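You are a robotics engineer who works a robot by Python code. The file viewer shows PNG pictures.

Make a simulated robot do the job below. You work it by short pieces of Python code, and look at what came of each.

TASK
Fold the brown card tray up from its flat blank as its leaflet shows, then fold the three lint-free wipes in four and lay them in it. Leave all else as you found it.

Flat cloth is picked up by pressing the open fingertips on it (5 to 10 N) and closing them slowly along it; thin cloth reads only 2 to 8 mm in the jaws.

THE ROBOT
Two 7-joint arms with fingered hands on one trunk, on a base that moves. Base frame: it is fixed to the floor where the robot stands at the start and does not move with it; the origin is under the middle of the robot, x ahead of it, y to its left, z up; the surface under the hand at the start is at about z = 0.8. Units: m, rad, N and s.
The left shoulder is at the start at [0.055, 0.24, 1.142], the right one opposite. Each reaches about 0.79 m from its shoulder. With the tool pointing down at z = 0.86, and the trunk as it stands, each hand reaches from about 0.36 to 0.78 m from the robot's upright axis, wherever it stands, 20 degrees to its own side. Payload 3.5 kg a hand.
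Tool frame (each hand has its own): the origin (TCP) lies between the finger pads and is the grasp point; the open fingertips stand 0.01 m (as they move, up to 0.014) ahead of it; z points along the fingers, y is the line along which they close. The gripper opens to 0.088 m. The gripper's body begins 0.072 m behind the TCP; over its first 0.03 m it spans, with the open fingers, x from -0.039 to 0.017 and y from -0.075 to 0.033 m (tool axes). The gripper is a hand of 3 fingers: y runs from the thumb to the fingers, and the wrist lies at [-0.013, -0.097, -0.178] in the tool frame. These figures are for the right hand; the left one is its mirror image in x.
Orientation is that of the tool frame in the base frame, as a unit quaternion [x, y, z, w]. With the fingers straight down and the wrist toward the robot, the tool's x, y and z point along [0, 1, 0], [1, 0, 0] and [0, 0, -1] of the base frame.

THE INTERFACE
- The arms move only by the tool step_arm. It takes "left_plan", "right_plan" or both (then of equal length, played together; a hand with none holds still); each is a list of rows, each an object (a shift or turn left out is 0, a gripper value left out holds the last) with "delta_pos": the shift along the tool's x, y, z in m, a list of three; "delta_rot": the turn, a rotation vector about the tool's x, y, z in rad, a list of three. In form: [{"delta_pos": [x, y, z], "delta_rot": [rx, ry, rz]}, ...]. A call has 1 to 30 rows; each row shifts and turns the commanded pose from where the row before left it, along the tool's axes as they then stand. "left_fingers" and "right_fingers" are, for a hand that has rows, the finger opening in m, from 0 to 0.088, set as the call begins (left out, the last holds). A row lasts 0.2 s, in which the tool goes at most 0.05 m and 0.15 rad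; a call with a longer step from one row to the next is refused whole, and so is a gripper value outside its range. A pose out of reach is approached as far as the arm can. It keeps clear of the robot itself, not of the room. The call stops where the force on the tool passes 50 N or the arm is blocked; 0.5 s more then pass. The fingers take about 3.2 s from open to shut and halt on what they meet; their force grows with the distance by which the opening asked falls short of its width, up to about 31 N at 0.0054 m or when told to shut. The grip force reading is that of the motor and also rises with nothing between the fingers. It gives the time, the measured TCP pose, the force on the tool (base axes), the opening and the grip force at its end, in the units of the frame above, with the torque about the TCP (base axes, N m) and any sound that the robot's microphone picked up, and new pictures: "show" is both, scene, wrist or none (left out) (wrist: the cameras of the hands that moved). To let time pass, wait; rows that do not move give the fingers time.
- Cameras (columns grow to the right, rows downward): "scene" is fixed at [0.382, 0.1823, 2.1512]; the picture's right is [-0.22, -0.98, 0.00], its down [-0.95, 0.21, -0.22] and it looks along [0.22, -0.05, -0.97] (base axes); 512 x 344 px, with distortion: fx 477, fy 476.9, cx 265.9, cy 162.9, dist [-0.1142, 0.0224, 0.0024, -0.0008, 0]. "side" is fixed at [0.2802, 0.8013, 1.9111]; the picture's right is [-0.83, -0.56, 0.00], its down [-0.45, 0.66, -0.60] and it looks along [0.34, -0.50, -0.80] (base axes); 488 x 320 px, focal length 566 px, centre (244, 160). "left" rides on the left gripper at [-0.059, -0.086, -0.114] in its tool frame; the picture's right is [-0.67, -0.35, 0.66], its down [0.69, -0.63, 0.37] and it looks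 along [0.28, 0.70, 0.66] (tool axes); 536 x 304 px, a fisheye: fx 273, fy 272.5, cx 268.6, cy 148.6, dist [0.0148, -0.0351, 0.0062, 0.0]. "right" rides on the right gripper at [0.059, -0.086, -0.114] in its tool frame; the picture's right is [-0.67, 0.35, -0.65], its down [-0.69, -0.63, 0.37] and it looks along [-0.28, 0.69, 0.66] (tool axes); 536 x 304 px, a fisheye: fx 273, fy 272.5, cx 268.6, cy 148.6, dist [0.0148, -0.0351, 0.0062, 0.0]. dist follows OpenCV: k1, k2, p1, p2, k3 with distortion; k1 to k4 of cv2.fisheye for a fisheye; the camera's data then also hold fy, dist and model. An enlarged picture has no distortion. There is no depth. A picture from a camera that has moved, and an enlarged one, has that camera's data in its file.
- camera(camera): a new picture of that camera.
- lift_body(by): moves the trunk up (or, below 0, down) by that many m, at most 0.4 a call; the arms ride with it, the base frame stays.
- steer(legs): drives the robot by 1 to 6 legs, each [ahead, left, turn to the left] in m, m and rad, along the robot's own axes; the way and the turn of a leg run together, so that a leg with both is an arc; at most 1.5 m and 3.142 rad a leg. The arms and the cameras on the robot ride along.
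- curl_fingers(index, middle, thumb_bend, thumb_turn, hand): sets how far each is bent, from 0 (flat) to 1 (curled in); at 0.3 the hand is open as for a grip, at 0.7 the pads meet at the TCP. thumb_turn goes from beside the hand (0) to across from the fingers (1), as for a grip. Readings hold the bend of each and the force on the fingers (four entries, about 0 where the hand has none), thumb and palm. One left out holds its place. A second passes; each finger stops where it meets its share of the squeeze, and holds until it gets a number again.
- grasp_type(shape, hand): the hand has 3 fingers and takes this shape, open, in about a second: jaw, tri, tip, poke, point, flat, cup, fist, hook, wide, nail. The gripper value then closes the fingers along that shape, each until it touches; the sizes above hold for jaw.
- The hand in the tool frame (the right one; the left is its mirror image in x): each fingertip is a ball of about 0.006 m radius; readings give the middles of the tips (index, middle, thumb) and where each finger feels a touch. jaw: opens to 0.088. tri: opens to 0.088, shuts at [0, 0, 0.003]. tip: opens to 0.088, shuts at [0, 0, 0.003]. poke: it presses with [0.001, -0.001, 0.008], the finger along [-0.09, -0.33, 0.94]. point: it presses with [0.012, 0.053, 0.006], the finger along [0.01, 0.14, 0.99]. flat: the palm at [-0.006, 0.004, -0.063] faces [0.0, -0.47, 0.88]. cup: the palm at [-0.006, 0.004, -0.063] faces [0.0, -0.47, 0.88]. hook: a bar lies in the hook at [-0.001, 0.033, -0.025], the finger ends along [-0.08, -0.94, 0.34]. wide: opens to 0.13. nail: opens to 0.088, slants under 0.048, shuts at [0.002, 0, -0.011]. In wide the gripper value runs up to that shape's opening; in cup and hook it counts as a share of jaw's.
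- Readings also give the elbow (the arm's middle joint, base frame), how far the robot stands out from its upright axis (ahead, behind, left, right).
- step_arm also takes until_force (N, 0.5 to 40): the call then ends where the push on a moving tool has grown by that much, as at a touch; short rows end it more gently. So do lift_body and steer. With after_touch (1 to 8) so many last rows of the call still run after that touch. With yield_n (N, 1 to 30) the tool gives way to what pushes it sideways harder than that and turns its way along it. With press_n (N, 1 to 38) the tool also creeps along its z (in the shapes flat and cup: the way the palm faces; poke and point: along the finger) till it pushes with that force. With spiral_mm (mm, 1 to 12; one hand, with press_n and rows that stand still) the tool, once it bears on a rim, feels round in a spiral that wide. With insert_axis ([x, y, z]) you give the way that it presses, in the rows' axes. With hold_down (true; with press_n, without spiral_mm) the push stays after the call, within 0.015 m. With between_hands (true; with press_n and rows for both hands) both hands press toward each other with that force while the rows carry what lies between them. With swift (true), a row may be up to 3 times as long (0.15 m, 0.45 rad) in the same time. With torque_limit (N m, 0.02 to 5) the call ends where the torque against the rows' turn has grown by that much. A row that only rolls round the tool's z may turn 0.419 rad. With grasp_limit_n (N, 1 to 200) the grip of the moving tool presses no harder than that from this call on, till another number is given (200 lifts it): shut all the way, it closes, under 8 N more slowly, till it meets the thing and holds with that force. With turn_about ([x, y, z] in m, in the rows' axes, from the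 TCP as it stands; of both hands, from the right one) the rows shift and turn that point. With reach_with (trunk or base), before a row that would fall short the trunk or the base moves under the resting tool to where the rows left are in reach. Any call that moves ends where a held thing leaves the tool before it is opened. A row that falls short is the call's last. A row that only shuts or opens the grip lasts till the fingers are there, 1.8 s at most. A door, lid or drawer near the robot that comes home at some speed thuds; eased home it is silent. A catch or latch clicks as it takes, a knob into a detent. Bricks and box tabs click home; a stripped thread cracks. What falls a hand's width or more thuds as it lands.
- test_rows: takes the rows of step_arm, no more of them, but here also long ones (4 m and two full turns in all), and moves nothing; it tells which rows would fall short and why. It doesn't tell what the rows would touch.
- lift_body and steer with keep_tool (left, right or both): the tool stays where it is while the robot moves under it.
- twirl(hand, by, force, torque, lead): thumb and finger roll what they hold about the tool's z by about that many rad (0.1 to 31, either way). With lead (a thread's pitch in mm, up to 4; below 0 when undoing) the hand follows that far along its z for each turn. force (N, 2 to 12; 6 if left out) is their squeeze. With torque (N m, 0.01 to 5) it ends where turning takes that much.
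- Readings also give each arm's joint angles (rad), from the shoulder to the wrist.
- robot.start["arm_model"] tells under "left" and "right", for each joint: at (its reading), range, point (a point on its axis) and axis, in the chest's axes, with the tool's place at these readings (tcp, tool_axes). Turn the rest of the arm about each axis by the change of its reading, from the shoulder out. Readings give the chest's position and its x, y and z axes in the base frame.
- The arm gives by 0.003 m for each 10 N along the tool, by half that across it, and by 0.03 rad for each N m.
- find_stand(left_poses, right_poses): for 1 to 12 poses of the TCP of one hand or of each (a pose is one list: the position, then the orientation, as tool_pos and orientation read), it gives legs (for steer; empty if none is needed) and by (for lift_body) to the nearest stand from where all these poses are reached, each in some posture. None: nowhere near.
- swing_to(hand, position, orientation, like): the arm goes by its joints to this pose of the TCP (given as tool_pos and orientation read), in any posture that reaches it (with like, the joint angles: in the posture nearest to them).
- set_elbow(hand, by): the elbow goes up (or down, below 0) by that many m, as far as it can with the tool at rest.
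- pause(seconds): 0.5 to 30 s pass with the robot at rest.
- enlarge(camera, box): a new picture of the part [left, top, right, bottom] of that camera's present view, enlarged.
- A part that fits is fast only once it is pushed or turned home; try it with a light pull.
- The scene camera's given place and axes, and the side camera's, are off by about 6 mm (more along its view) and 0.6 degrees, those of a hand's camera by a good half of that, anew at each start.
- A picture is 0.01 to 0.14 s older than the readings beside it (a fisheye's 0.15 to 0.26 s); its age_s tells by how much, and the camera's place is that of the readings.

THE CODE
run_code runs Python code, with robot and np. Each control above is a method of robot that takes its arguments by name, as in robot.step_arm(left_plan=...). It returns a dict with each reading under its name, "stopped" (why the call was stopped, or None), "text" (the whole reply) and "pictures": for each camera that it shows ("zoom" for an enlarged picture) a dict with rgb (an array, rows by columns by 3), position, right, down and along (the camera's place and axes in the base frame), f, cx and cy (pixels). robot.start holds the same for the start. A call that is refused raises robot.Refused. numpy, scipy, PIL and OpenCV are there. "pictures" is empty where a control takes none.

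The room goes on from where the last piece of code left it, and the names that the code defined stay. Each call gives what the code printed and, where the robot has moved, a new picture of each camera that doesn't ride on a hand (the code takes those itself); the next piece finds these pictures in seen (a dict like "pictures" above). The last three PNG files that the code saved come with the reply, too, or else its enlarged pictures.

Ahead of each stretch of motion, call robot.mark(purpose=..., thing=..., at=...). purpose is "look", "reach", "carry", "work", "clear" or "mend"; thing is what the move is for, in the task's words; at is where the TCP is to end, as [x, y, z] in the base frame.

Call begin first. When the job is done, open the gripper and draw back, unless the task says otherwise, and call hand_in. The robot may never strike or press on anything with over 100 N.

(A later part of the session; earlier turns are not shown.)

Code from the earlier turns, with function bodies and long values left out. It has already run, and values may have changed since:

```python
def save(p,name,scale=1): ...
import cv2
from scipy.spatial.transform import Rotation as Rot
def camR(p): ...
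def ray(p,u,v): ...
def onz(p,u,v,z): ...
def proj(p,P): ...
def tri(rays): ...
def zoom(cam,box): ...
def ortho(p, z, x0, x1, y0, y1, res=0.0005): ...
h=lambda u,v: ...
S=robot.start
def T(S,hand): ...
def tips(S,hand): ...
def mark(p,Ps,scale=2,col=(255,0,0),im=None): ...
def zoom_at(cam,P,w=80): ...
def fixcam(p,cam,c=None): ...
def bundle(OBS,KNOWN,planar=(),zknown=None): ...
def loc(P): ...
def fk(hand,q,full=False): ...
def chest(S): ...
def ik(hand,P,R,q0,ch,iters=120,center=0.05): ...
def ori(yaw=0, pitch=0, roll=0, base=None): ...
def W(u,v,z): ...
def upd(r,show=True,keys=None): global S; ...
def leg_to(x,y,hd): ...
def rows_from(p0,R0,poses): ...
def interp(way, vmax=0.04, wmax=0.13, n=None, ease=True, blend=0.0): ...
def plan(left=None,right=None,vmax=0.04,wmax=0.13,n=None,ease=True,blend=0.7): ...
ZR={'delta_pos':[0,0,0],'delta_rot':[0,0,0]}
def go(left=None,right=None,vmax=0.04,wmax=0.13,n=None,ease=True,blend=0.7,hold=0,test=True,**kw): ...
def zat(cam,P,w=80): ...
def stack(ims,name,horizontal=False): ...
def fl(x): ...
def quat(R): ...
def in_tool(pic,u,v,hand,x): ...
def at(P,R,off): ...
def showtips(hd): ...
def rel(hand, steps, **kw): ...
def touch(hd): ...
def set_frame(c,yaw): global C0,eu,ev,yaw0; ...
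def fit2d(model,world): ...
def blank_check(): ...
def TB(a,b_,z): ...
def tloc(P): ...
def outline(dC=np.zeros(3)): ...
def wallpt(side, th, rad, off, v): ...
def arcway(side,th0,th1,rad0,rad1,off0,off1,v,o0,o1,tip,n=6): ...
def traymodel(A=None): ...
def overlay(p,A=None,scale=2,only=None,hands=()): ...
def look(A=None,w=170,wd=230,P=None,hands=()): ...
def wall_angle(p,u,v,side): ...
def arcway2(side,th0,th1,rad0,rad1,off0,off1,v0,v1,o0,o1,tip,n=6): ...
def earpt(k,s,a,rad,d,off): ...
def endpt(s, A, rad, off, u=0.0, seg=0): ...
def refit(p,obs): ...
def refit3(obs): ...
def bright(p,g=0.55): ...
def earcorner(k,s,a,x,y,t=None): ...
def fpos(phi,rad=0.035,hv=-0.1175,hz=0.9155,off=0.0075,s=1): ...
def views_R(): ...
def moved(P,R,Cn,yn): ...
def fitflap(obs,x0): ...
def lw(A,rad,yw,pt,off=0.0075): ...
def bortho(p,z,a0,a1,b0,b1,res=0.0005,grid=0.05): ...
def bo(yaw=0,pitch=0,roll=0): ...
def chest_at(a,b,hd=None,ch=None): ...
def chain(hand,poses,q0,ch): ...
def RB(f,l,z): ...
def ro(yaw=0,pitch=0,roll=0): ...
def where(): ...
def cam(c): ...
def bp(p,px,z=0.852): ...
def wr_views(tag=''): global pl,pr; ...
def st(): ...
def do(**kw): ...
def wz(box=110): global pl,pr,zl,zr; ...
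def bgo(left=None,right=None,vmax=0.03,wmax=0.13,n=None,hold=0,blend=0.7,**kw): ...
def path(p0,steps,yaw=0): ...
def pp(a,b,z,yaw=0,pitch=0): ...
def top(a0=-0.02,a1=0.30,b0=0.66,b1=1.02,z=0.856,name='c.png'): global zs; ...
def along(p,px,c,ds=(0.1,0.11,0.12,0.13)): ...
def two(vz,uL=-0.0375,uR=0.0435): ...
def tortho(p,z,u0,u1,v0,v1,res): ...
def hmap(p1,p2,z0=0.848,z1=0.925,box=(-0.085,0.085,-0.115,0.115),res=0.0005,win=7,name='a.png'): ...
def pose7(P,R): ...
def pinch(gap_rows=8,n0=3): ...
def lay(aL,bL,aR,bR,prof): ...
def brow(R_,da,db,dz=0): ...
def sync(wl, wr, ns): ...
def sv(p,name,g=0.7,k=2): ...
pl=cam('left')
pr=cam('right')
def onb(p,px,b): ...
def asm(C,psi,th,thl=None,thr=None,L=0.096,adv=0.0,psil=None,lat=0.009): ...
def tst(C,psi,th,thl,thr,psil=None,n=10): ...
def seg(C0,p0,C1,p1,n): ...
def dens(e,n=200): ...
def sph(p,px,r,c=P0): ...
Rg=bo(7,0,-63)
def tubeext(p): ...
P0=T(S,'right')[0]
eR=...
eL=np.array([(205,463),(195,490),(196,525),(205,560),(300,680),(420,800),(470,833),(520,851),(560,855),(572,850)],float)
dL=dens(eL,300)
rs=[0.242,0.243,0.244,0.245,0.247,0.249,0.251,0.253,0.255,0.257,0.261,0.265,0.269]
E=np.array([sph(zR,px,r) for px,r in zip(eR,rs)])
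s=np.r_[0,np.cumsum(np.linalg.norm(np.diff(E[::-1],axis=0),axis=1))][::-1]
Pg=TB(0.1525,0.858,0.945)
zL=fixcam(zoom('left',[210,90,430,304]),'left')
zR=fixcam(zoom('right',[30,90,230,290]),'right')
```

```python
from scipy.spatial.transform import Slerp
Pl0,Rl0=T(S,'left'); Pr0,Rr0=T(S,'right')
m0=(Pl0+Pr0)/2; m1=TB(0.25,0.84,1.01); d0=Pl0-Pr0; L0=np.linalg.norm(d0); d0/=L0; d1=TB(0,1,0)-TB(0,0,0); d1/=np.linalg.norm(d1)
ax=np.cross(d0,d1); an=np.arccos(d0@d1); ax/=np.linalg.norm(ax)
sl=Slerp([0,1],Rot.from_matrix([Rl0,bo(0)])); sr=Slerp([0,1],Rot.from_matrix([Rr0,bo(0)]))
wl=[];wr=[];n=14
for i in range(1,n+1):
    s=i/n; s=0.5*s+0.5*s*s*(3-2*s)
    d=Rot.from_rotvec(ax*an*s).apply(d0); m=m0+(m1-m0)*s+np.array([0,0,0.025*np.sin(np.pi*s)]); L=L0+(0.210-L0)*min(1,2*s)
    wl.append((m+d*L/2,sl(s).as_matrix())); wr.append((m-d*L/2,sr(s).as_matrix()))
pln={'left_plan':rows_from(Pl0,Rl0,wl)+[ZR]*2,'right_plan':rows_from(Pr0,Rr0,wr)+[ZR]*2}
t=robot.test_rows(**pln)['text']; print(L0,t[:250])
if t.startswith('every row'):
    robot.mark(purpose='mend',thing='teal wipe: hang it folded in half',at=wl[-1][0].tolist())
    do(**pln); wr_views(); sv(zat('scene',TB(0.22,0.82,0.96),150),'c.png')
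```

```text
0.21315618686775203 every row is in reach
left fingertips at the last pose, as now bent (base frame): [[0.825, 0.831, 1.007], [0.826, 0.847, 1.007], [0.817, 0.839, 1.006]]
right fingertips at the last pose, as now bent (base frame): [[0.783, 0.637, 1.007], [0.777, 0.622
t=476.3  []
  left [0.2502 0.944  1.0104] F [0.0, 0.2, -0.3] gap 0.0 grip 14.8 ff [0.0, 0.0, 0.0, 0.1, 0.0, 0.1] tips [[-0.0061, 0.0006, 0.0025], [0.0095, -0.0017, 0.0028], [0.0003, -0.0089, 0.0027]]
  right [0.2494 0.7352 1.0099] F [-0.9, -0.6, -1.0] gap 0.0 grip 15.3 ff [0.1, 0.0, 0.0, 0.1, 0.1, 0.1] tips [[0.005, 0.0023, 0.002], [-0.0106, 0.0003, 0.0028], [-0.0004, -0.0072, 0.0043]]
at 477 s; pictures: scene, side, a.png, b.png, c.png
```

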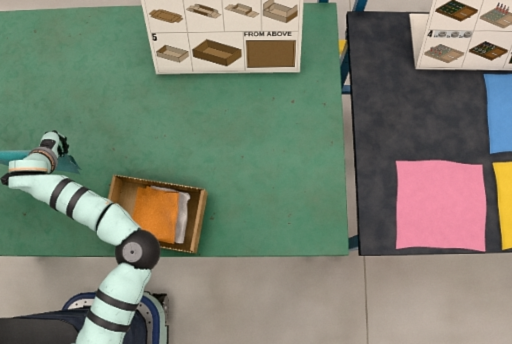

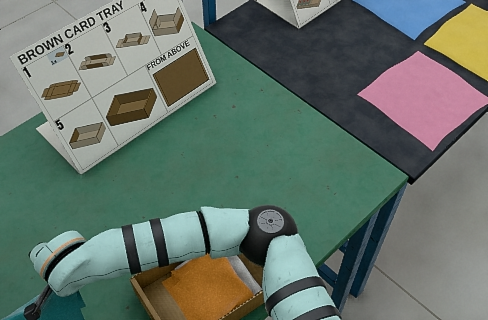

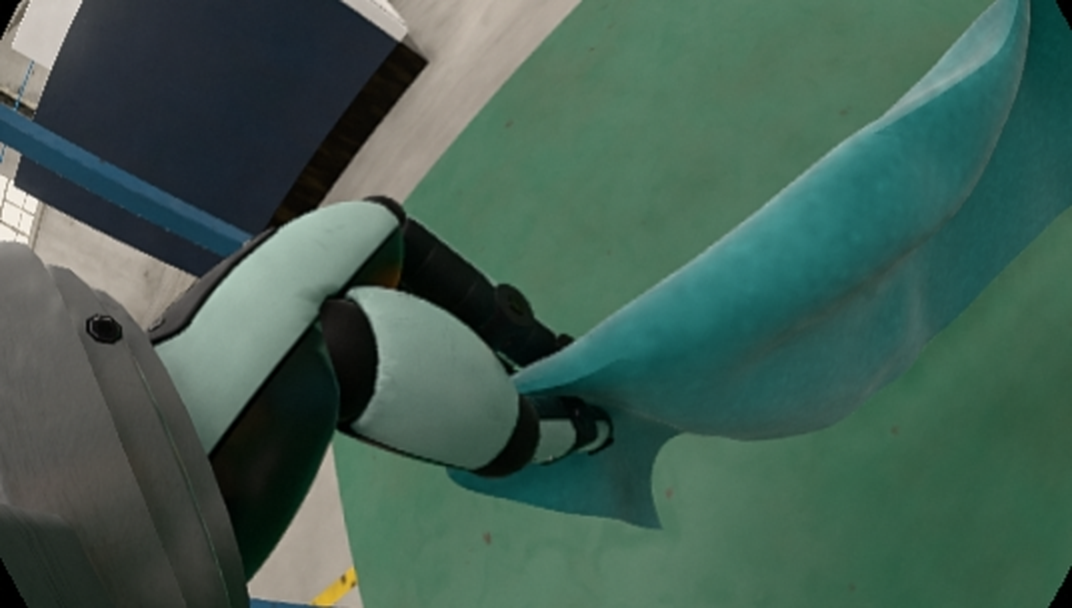

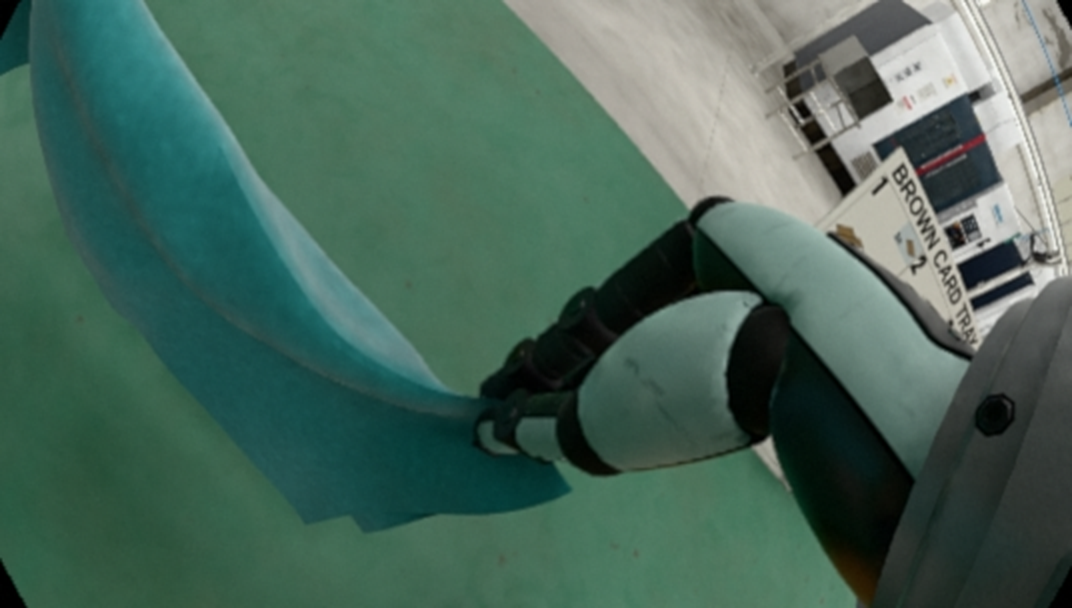

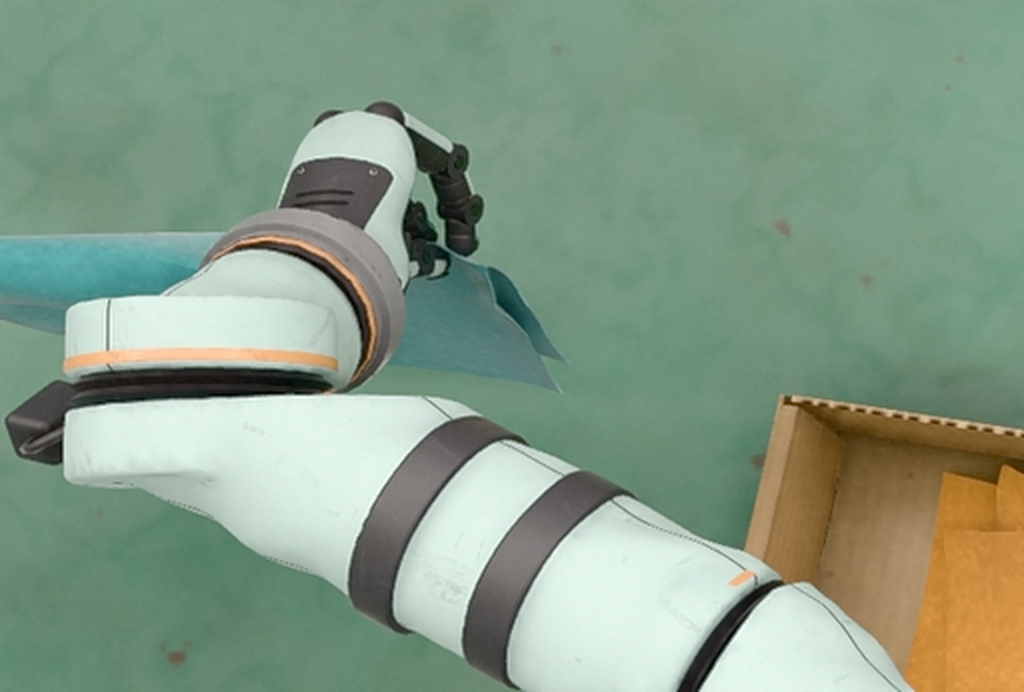

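```python
zL=fixcam(zoom('left',[220,100,480,304]),'left'); zR=fixcam(zoom('right',[0,0,200,200]),'right'); zR2=fixcam(zoom('right',[90,130,300,304]),'right')
sv(zL,'a.png',g=0.6); sv(zR,'b.png',g=0.6); sv(zR2,'c.png',g=0.6)
```

```text
at 477 s; pictures: a.png, b.png, c.png
```

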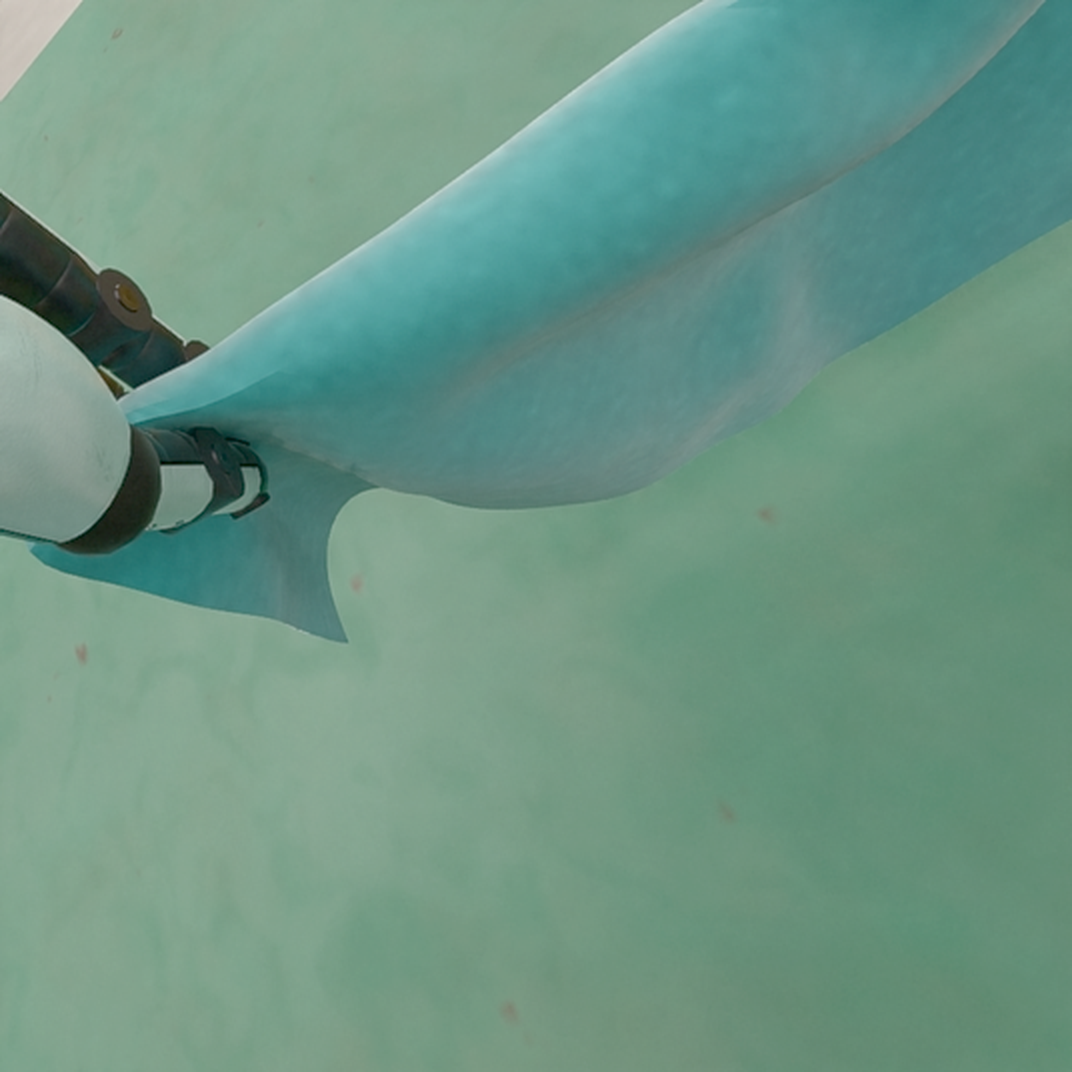

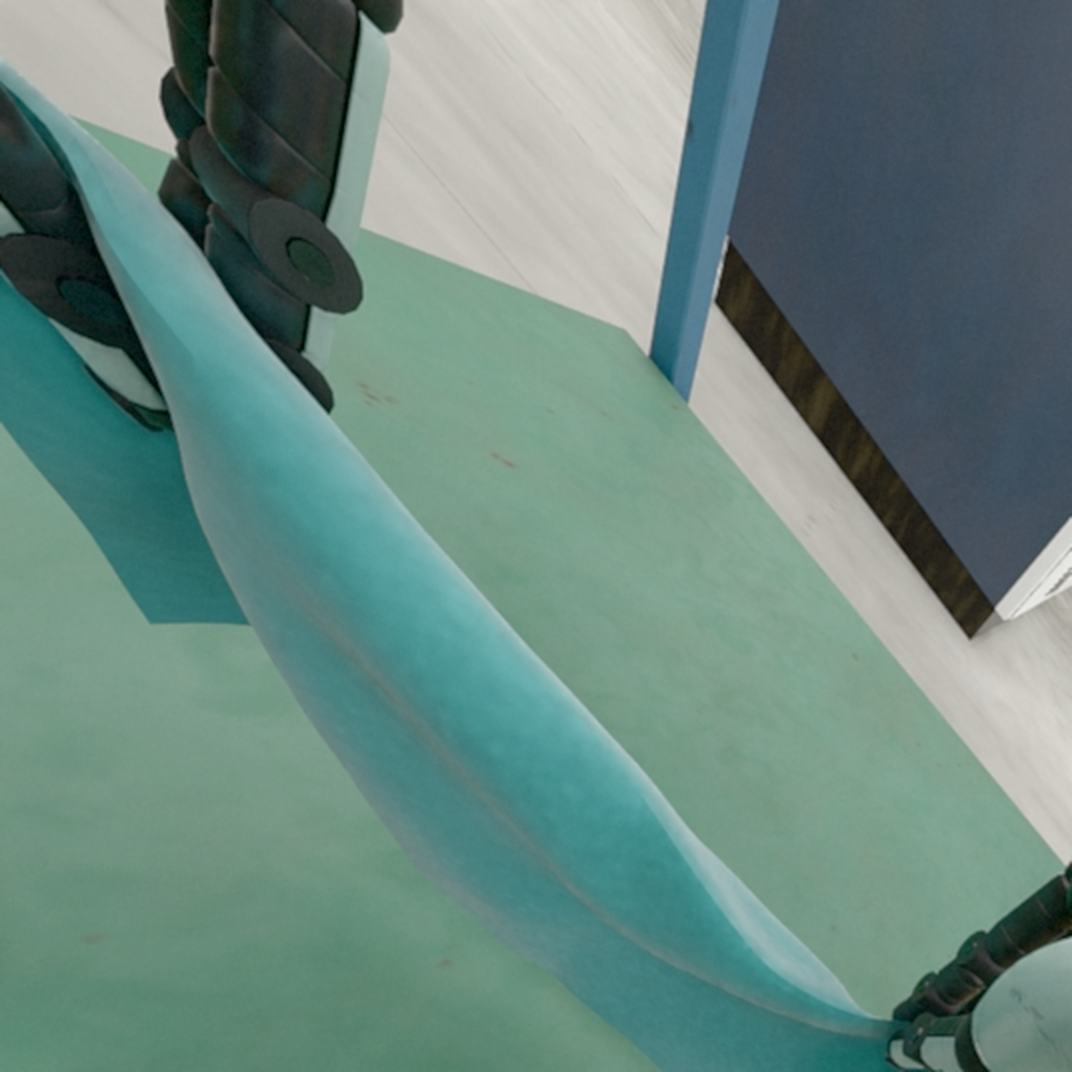

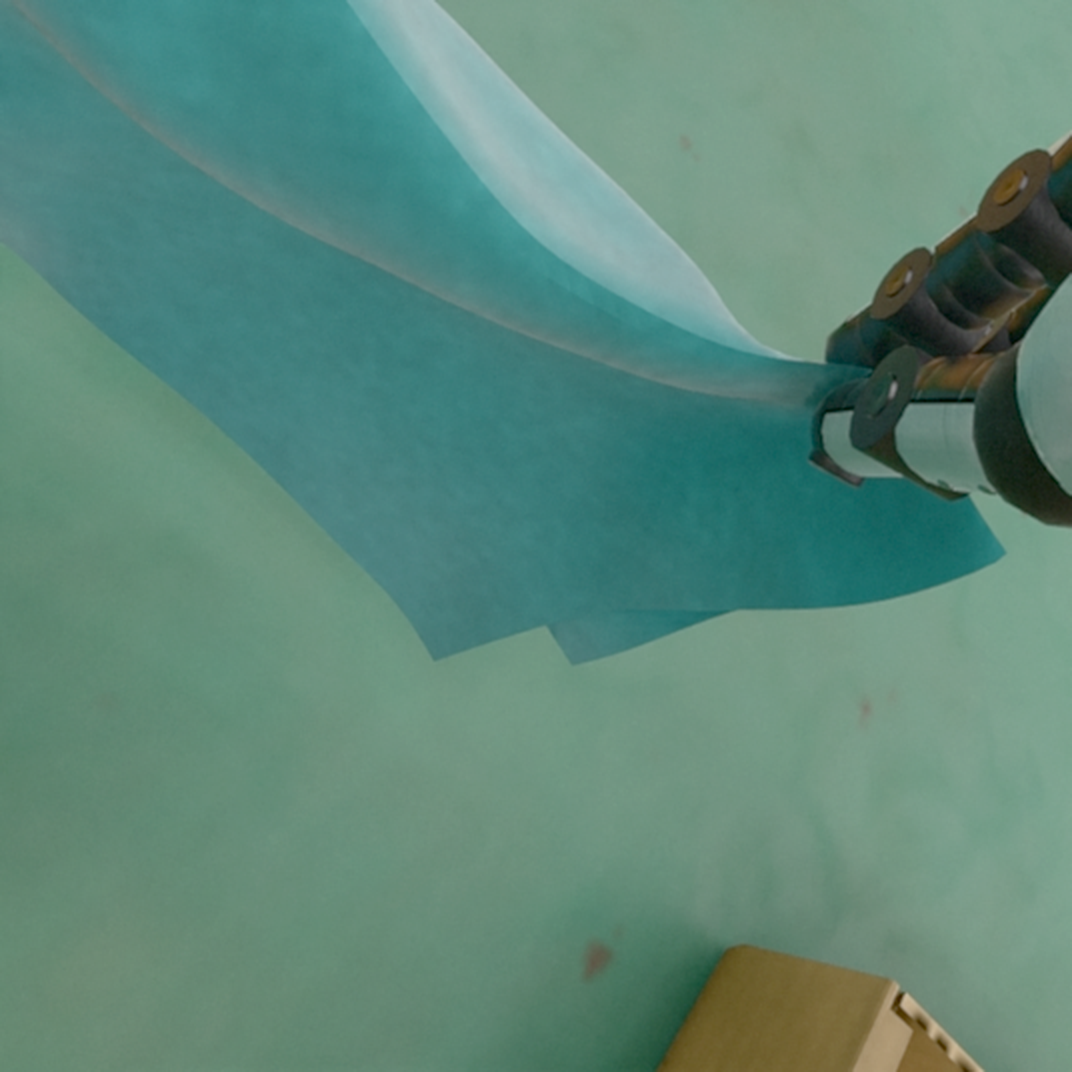

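```python
P,e=tri([ray(zL,*h(348,642)),ray(zR,*h(150,623))]); print('near-left corner',tloc(P).round(3),np.round(e,4))
zs_=zat('scene',TB(0.22,0.82,0.96),150)
P,e=tri([ray(zR2,*h(435,660)),ray(zs_,*h(562,392))]); print('near-right',tloc(P).round(3),np.round(e,4))
P,e=tri([ray(zR2,*h(573,664)),ray(zs_,*h(570,363))]); print('far-right',tloc(P).round(3),np.round(e,4))
def ona(p,px,a):
    o,r=ray(p,*h(*px)); o_=tloc(o); r_=tloc(o+r)-o_; t=(a-o_[0])/r_[0]; return (o_+t*r_).round(3)
print('left tuft end',ona(zL,(30,550),0.247),'right tuft end',ona(zR2,(1005,552),0.247))
```

```text
near-left corner [0.235 0.975 0.923] [0.0003 0.0003]
near-right [0.217 0.733 0.881] [0.0013 0.0013]
far-right [0.223 0.718 0.911] [0.0012 0.0012]
left tuft end [0.247 0.979 1.028] right tuft end [0.247 0.698 1.   ]
at 477 s; pictures: 840_zoom.png
```

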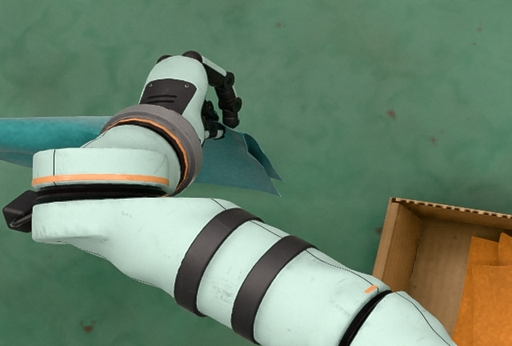

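```python
def two(a,z,pitch,yaw,b=0.845,L=0.210):
    y=np.radians(yaw); d=np.array([-np.sin(y),np.cos(y)])*L/2
    return pp(a+d[0],b+d[1],z,yaw,pitch),pp(a-d[0],b-d[1],z,yaw,pitch)
ws=[two(0.266,0.988,2,-3),two(0.222,0.946,10,-6),two(0.172,0.906,20,-6),two(0.125,0.883,28,-6),two(0.098,0.876,32,-6)]
pln=sync([w[0] for w in ws],[w[1] for w in ws],[3,4,4,4,3])
t=robot.test_rows(**pln)['text']; print(t[:400])
if t.startswith('every row'):
    robot.mark(purpose='mend',thing='teal wipe: lay it down folded in half',at=TB(0.098,0.845,0.876).tolist())
    do(**pln); wr_views(); top(0.0,0.35,0.60,1.02,0.855,'t.png')
```

```text
every row is in reach
left fingertips at the last pose, as now bent (base frame): [[0.69, 0.866, 0.874], [0.692, 0.882, 0.872], [0.684, 0.874, 0.869]]
right fingertips at the last pose, as now bent (base frame): [[0.627, 0.676, 0.874], [0.62, 0.662, 0.873], [0.619, 0.674, 0.869]]
t=481.3  []
  left [0.1098 0.9503 0.8755] F [0.3, 0.7, 0.0] gap 0.0 grip 15.4 ff [0.0, 0.0, 0.1, 0.0, 0.0, 0.0] tips [[-0.0066, 0.0005, 0.0026], [0.0095, -0.0017, 0.0028], [0.0003, -0.0089, 0.0027]]
  right [0.0867 0.7409 0.8761] F [0.4, -0.5, -0.6] gap 0.0 grip 15.1 ff [0.1, 0.0, 0.0, 0.1, 0.0, 0.0] tips [[0.005, 0.0023, 0.002], [-0.0109, -0.0003, 0.0034], [-0.0004, -0.0072, 0.0043]]
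at 481 s; pictures: scene, side, a.png, b.png, t.png
```

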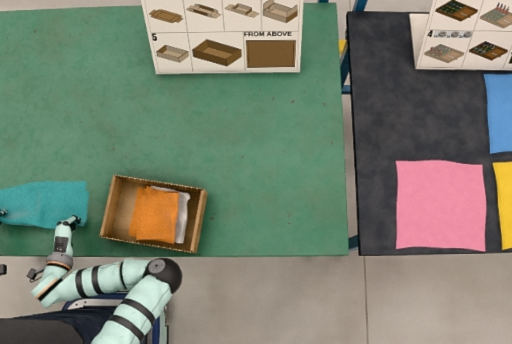

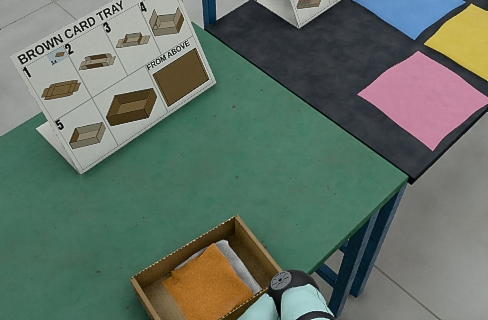

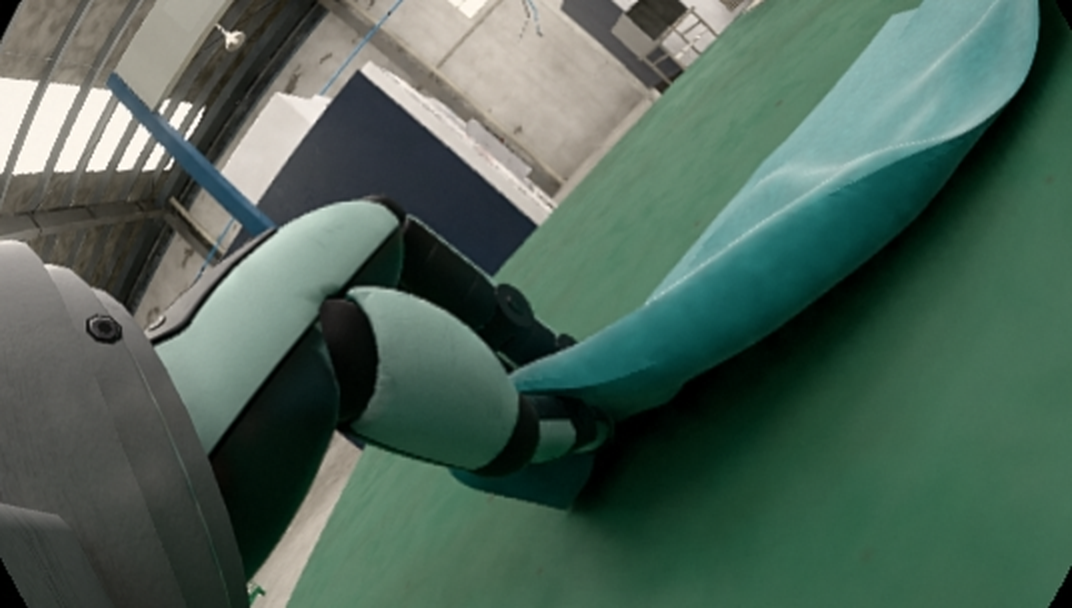

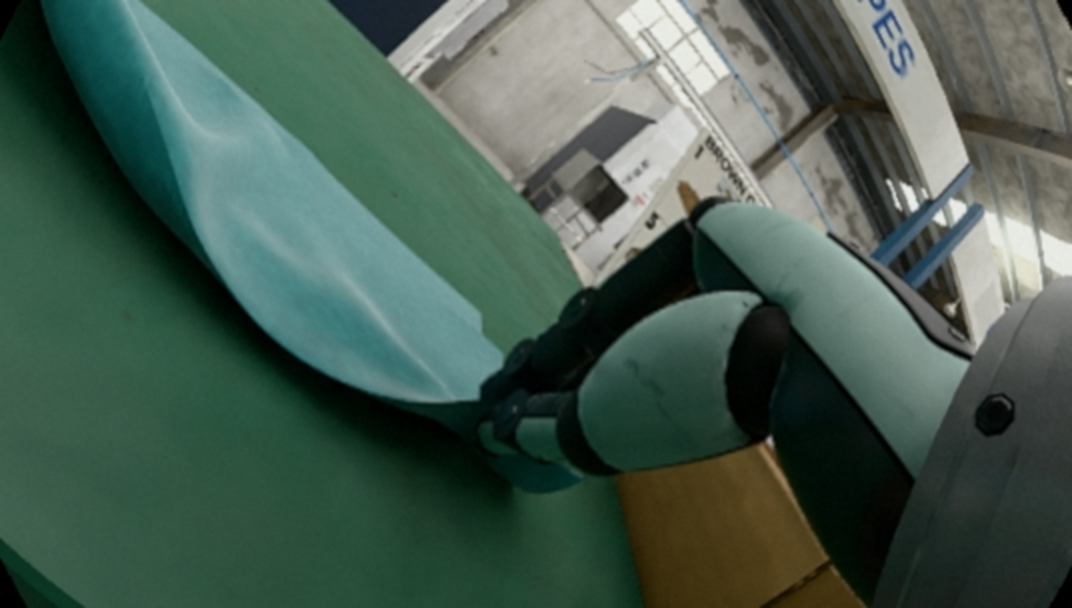

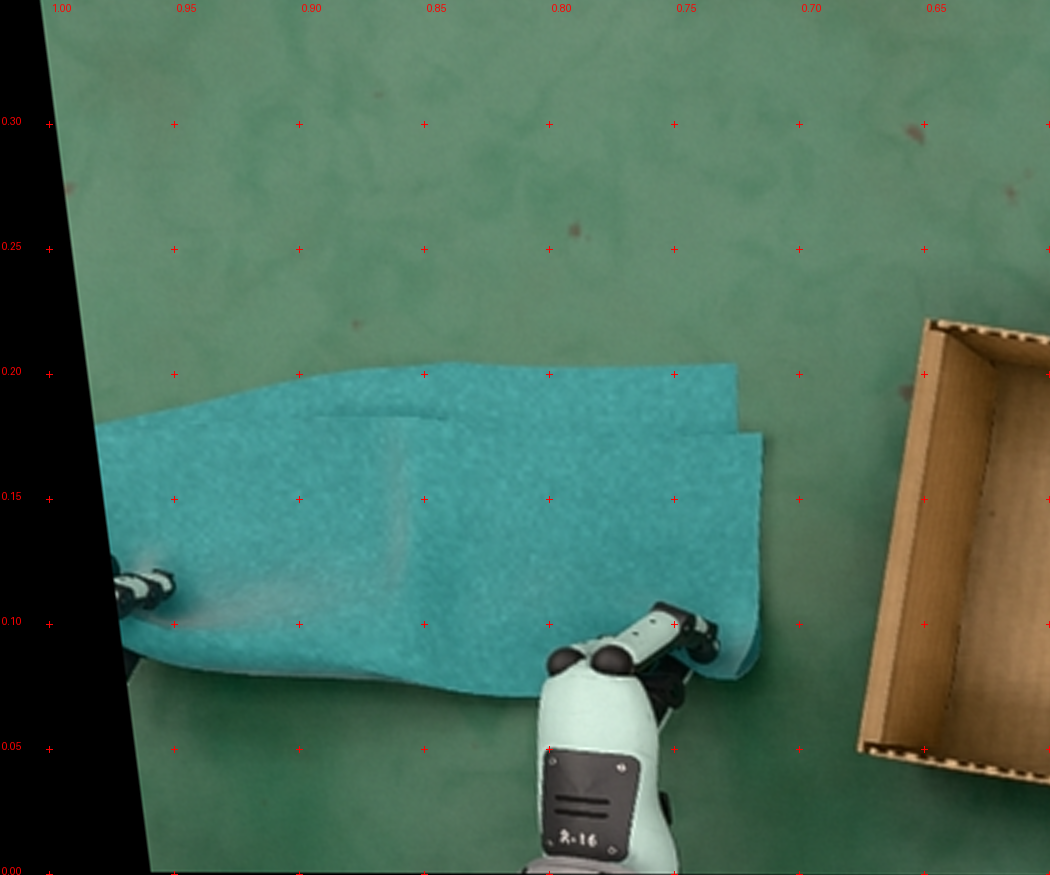

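```python
robot.mark(purpose='clear',thing='teal wipe, folded in half',at=TB(0.07,0.845,0.93).tolist())
do(left_plan=[ZR]*4,right_plan=[ZR]*4,left_fingers=0.034,right_fingers=0.034)
bgo(left=[pp(0.072,0.953,0.905,-6,32),pp(0.062,0.940,0.935,-25,18)],right=[pp(0.060,0.742,0.905,-6,32),pp(0.070,0.745,0.935,20,18)],n=7)
wr_views(); top(0.0,0.35,0.60,1.02,0.855,'t.png')
```

```text
t=483.1  []
  left [0.1099 0.9503 0.8755] F [0.3, 0.7, 0.0] gap 0.0338 grip 0.0 ff [0.0, 0.0, 0.0, 0.1, 0.1, 0.0] tips [[-0.0047, 0.0225, 0.0027], [0.0091, 0.0226, 0.0034], [-0.0007, -0.0235, 0.0035]]
  right [0.0868 0.7409 0.876 ] F [0.4, -0.7, -0.5] gap 0.0328 grip 0.1 ff [0.0, 0.0, 0.1, 0.0, 0.1, 0.0] tips [[0.0047, 0.0221, 0.0041], [-0.0087, 0.0231, 0.0021], [0.0, -0.0243, 0.0029]]
t=485.0  []
  left [0.0621 0.9397 0.9346] F [0.4, -0.3, -1.9] gap 0.0338 grip 0.0 ff [0.0, 0.0, 0.1, 0.1, 0.0, 0.1] tips [[-0.0047, 0.0225, 0.0027], [0.0091, 0.0226, 0.0034], [-0.0007, -0.0235, 0.0035]]
  right [0.0704 0.7442 0.9349] F [-0.6, -1.0, -1.1] gap 0.0328 grip 0.1 ff [0.1, 0.0, 0.0, 0.1, 0.0, 0.0] tips [[0.0047, 0.0221, 0.0041], [-0.0087, 0.0231, 0.0021], [0.0, -0.0243, 0.0029]]
at 485 s; pictures: scene, side, a.png, b.png, t.png
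```

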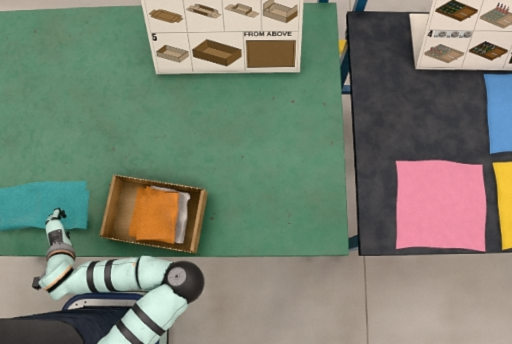

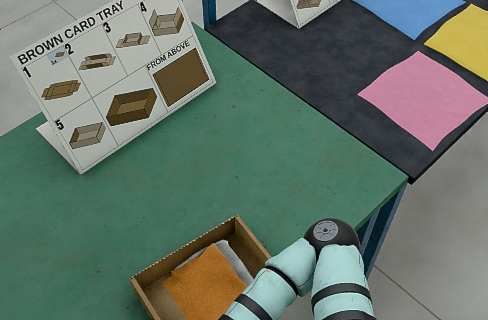

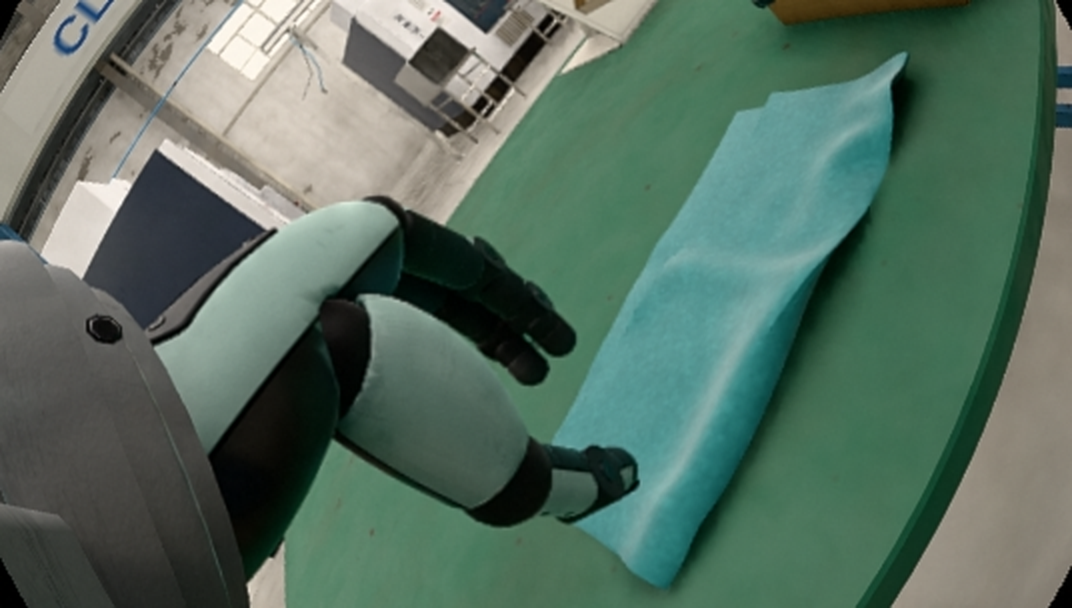

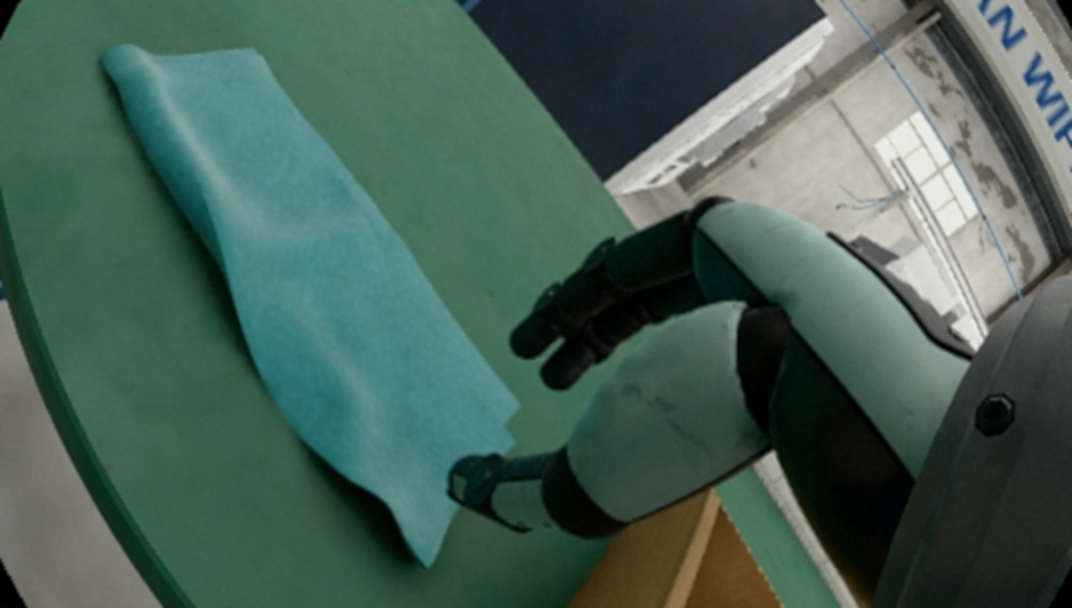

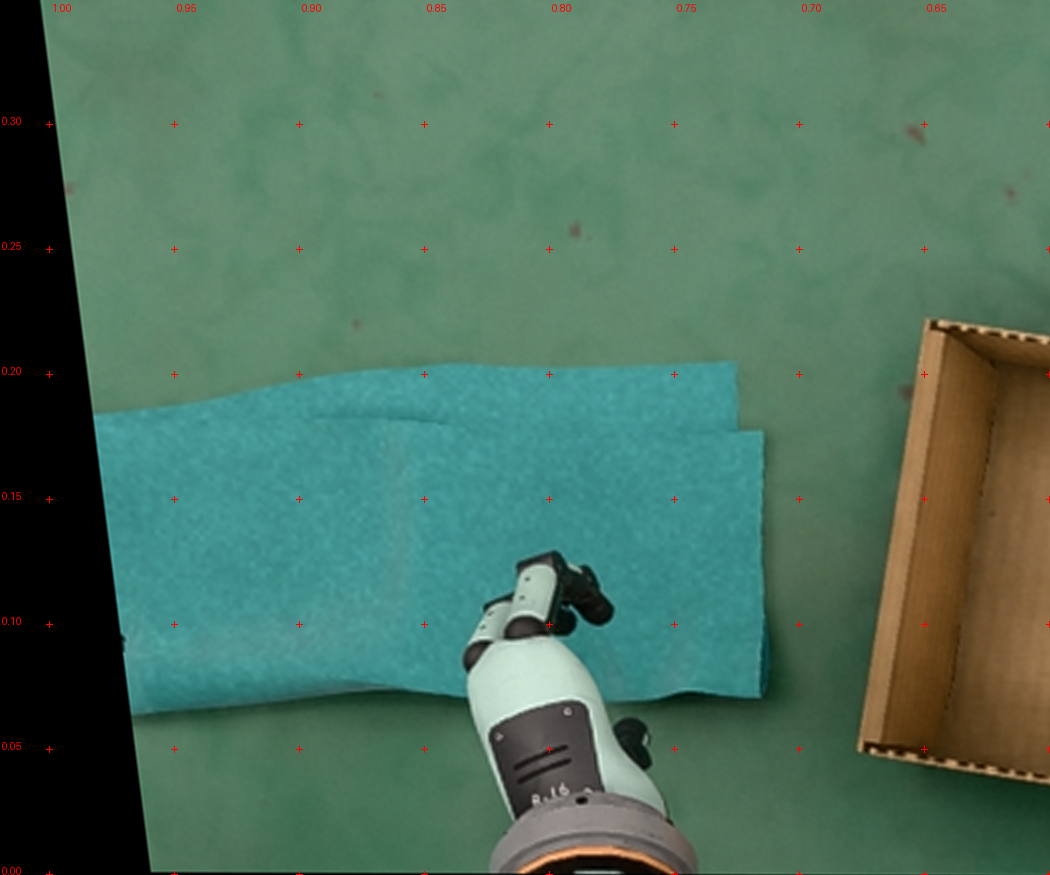

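```python
zR=fixcam(zoom('right',[40,0,220,160]),'right'); zL=fixcam(zoom('left',[250,170,400,304]),'left')
sv(zR,'a.png',g=0.8); sv(zL,'b.png',g=0.8)
top(0.04,0.24,0.70,0.99,0.854,'t.png')
print('R cam: left corners',bp(pr,(254,47),0.854),bp(pr,(264,58),0.856),'right corners',bp(pr,(520,406),0.852),bp(pr,(515,441),0.854),'crease R',bp(pr,(428,568),0.862),'crease L',bp(pr,(101,58),0.862))
print('L cam: right corners',bp(pl,(737,112),0.852),bp(pl,(771,93),0.854),'crease L',bp(pl,(668,588),0.860))
print('crease L tri',tloc(tri([ray(pl,*h(668,588)),ray(pr,*h(101,58))])[0]).round(3),'crease R tri',tloc(tri([ray(pl,*h(906,53)),ray(pr,*h(428,568))])[0]).round(3))
```

```text
R cam: left corners [0.1791, 1.0009] [0.1796, 0.9874] right corners [0.2049, 0.7236] [0.1774, 0.713] crease R [0.0714, 0.7081] crease L [0.055, 0.9673]
L cam: right corners [0.2046, 0.7239] [0.1772, 0.7124] crease L [0.0547, 0.9777]
crease L tri [0.061 0.98  0.852] crease R tri [0.07  0.709 0.864]
at 485 s; pictures: a.png, b.png, t.png
```

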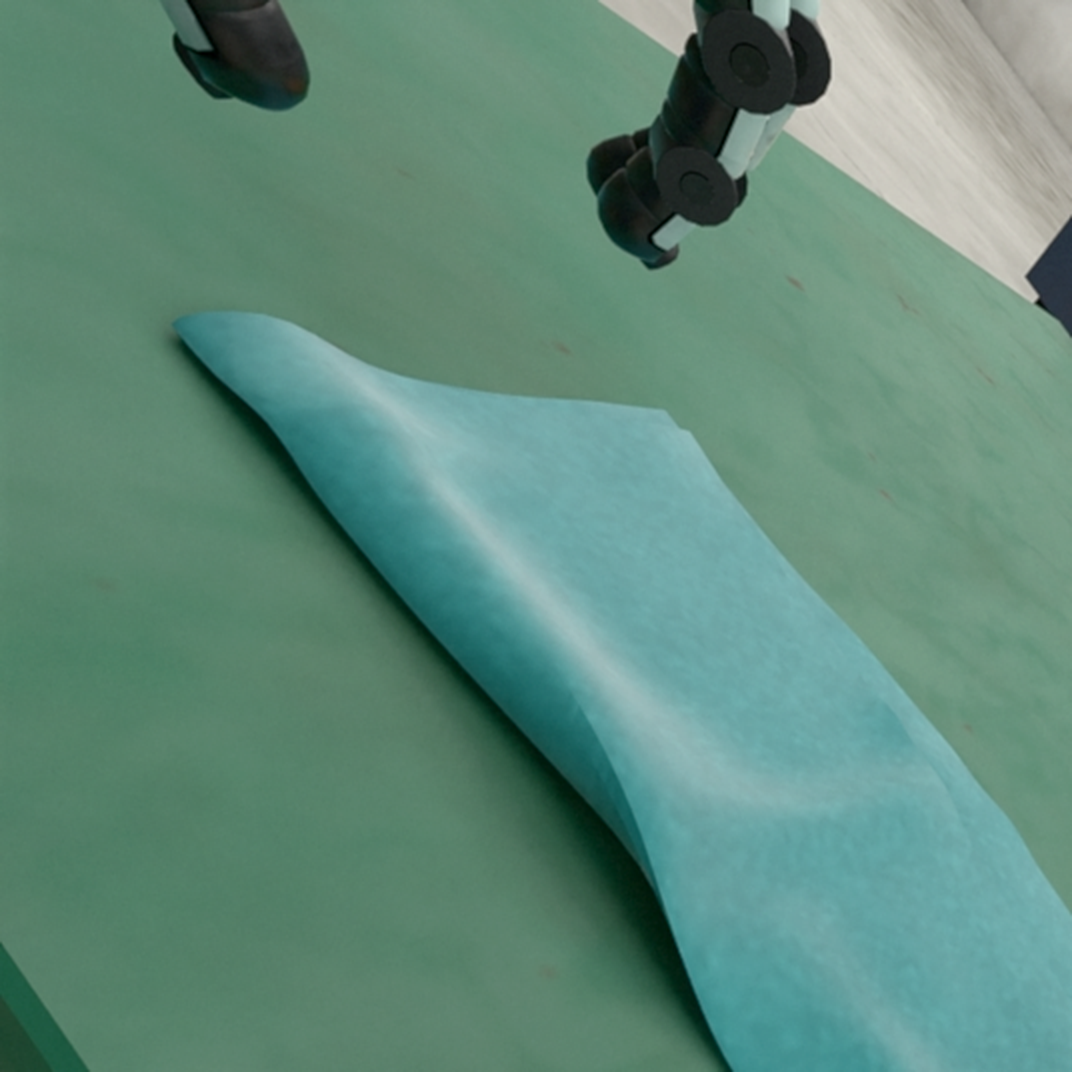

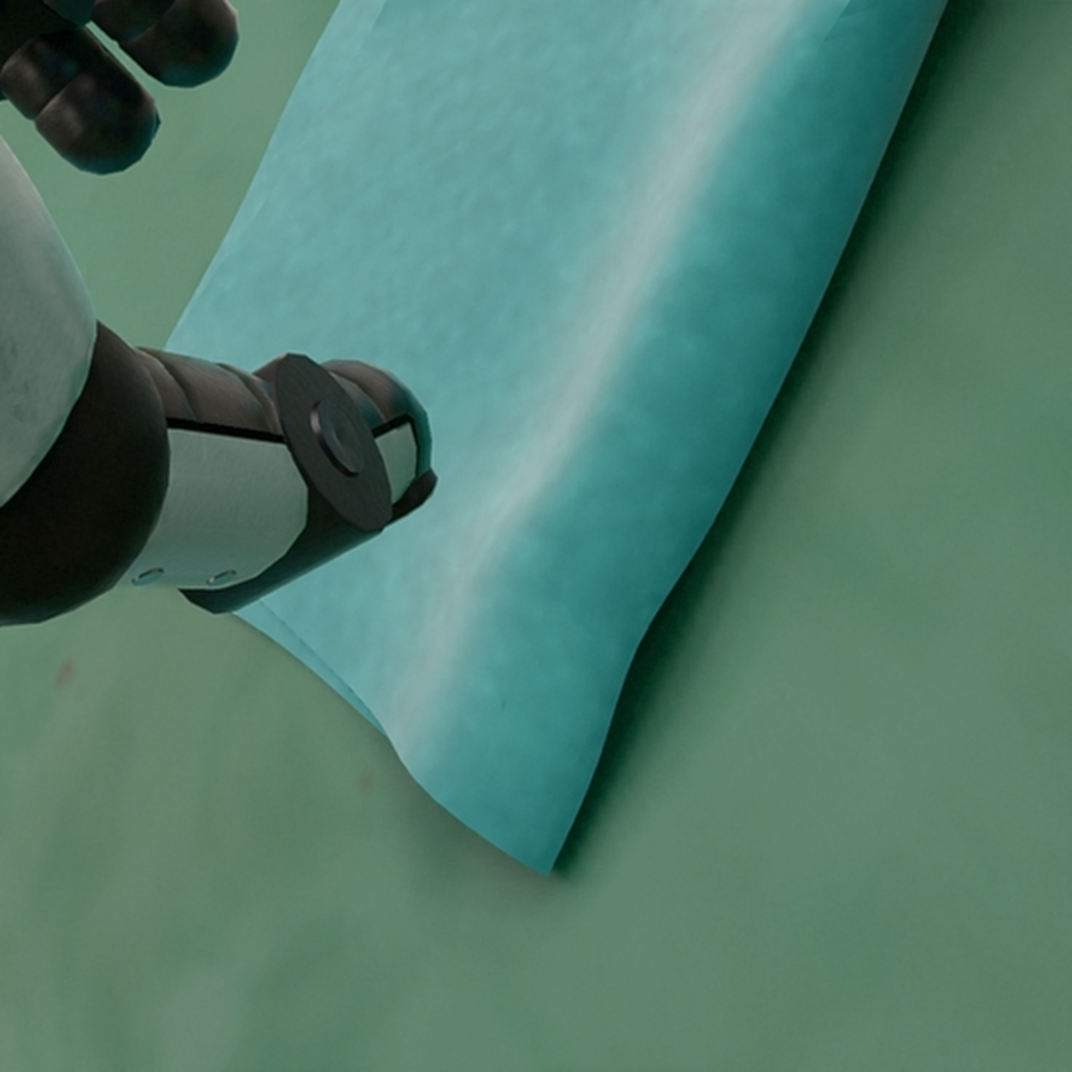

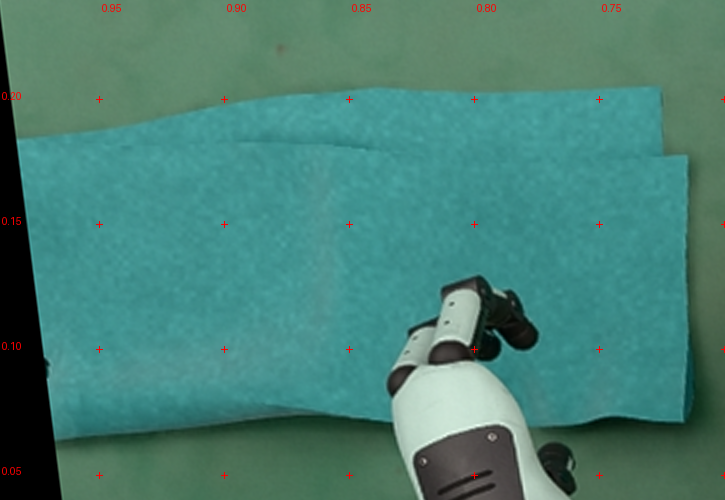

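```python
robot.mark(purpose='reach',thing='teal wipe, midline for the second fold',at=TB(0.14,0.854,0.863).tolist())
wl=[pp(0.080,0.895,0.922,-68,5),pp(0.088,0.850,0.894,-85.5,0),pp(0.088,0.850,0.8635,-85.5,0)]
wr=[pp(0.165,0.790,0.922,74,5),pp(0.1865,0.8575,0.892,94.5,0),pp(0.1865,0.8575,0.8625,94.5,0)]
pln=sync(wl,wr,[7,4,3])
t=robot.test_rows(**pln)['text']; print(t[:300])
if t.startswith('every row'):
    do(**pln)
    sv(fixcam(zoom('right',[190,110,340,270]),'right'),'a.png'); sv(fixcam(zoom('left',[200,110,380,290]),'left'),'b.png')
```

```text
every row is in reach
left fingertips at the last pose, as now bent (base frame): [[0.638, 0.756, 0.861], [0.652, 0.754, 0.86], [0.649, 0.802, 0.861]]
right fingertips at the last pose, as now bent (base frame): [[0.742, 0.79, 0.86], [0.756, 0.788, 0.86], [0.741, 0.743, 0.86]]
t=488.3  []
  left [0.0875 0.8501 0.8642] F [-0.3, 0.0, 0.6] gap 0.0338 grip 0.0 ff [0.0, 0.0, 0.1, 0.1, 0.0, 0.1] tips [[-0.0047, 0.0225, 0.0027], [0.0091, 0.0226, 0.0034], [-0.0007, -0.0235, 0.0035]]
  right [0.1869 0.8586 0.8626] F [-0.5, -1.0, 0.2] gap 0.0328 grip 0.0 ff [0.0, 0.1, 0.0, 0.0, 0.0, 0.1] tips [[0.0047, 0.0221, 0.0041], [-0.0087, 0.0231, 0.0021], [0.0, -0.0243, 0.0029]]
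at 488 s; pictures: scene, side, a.png, b.png
```

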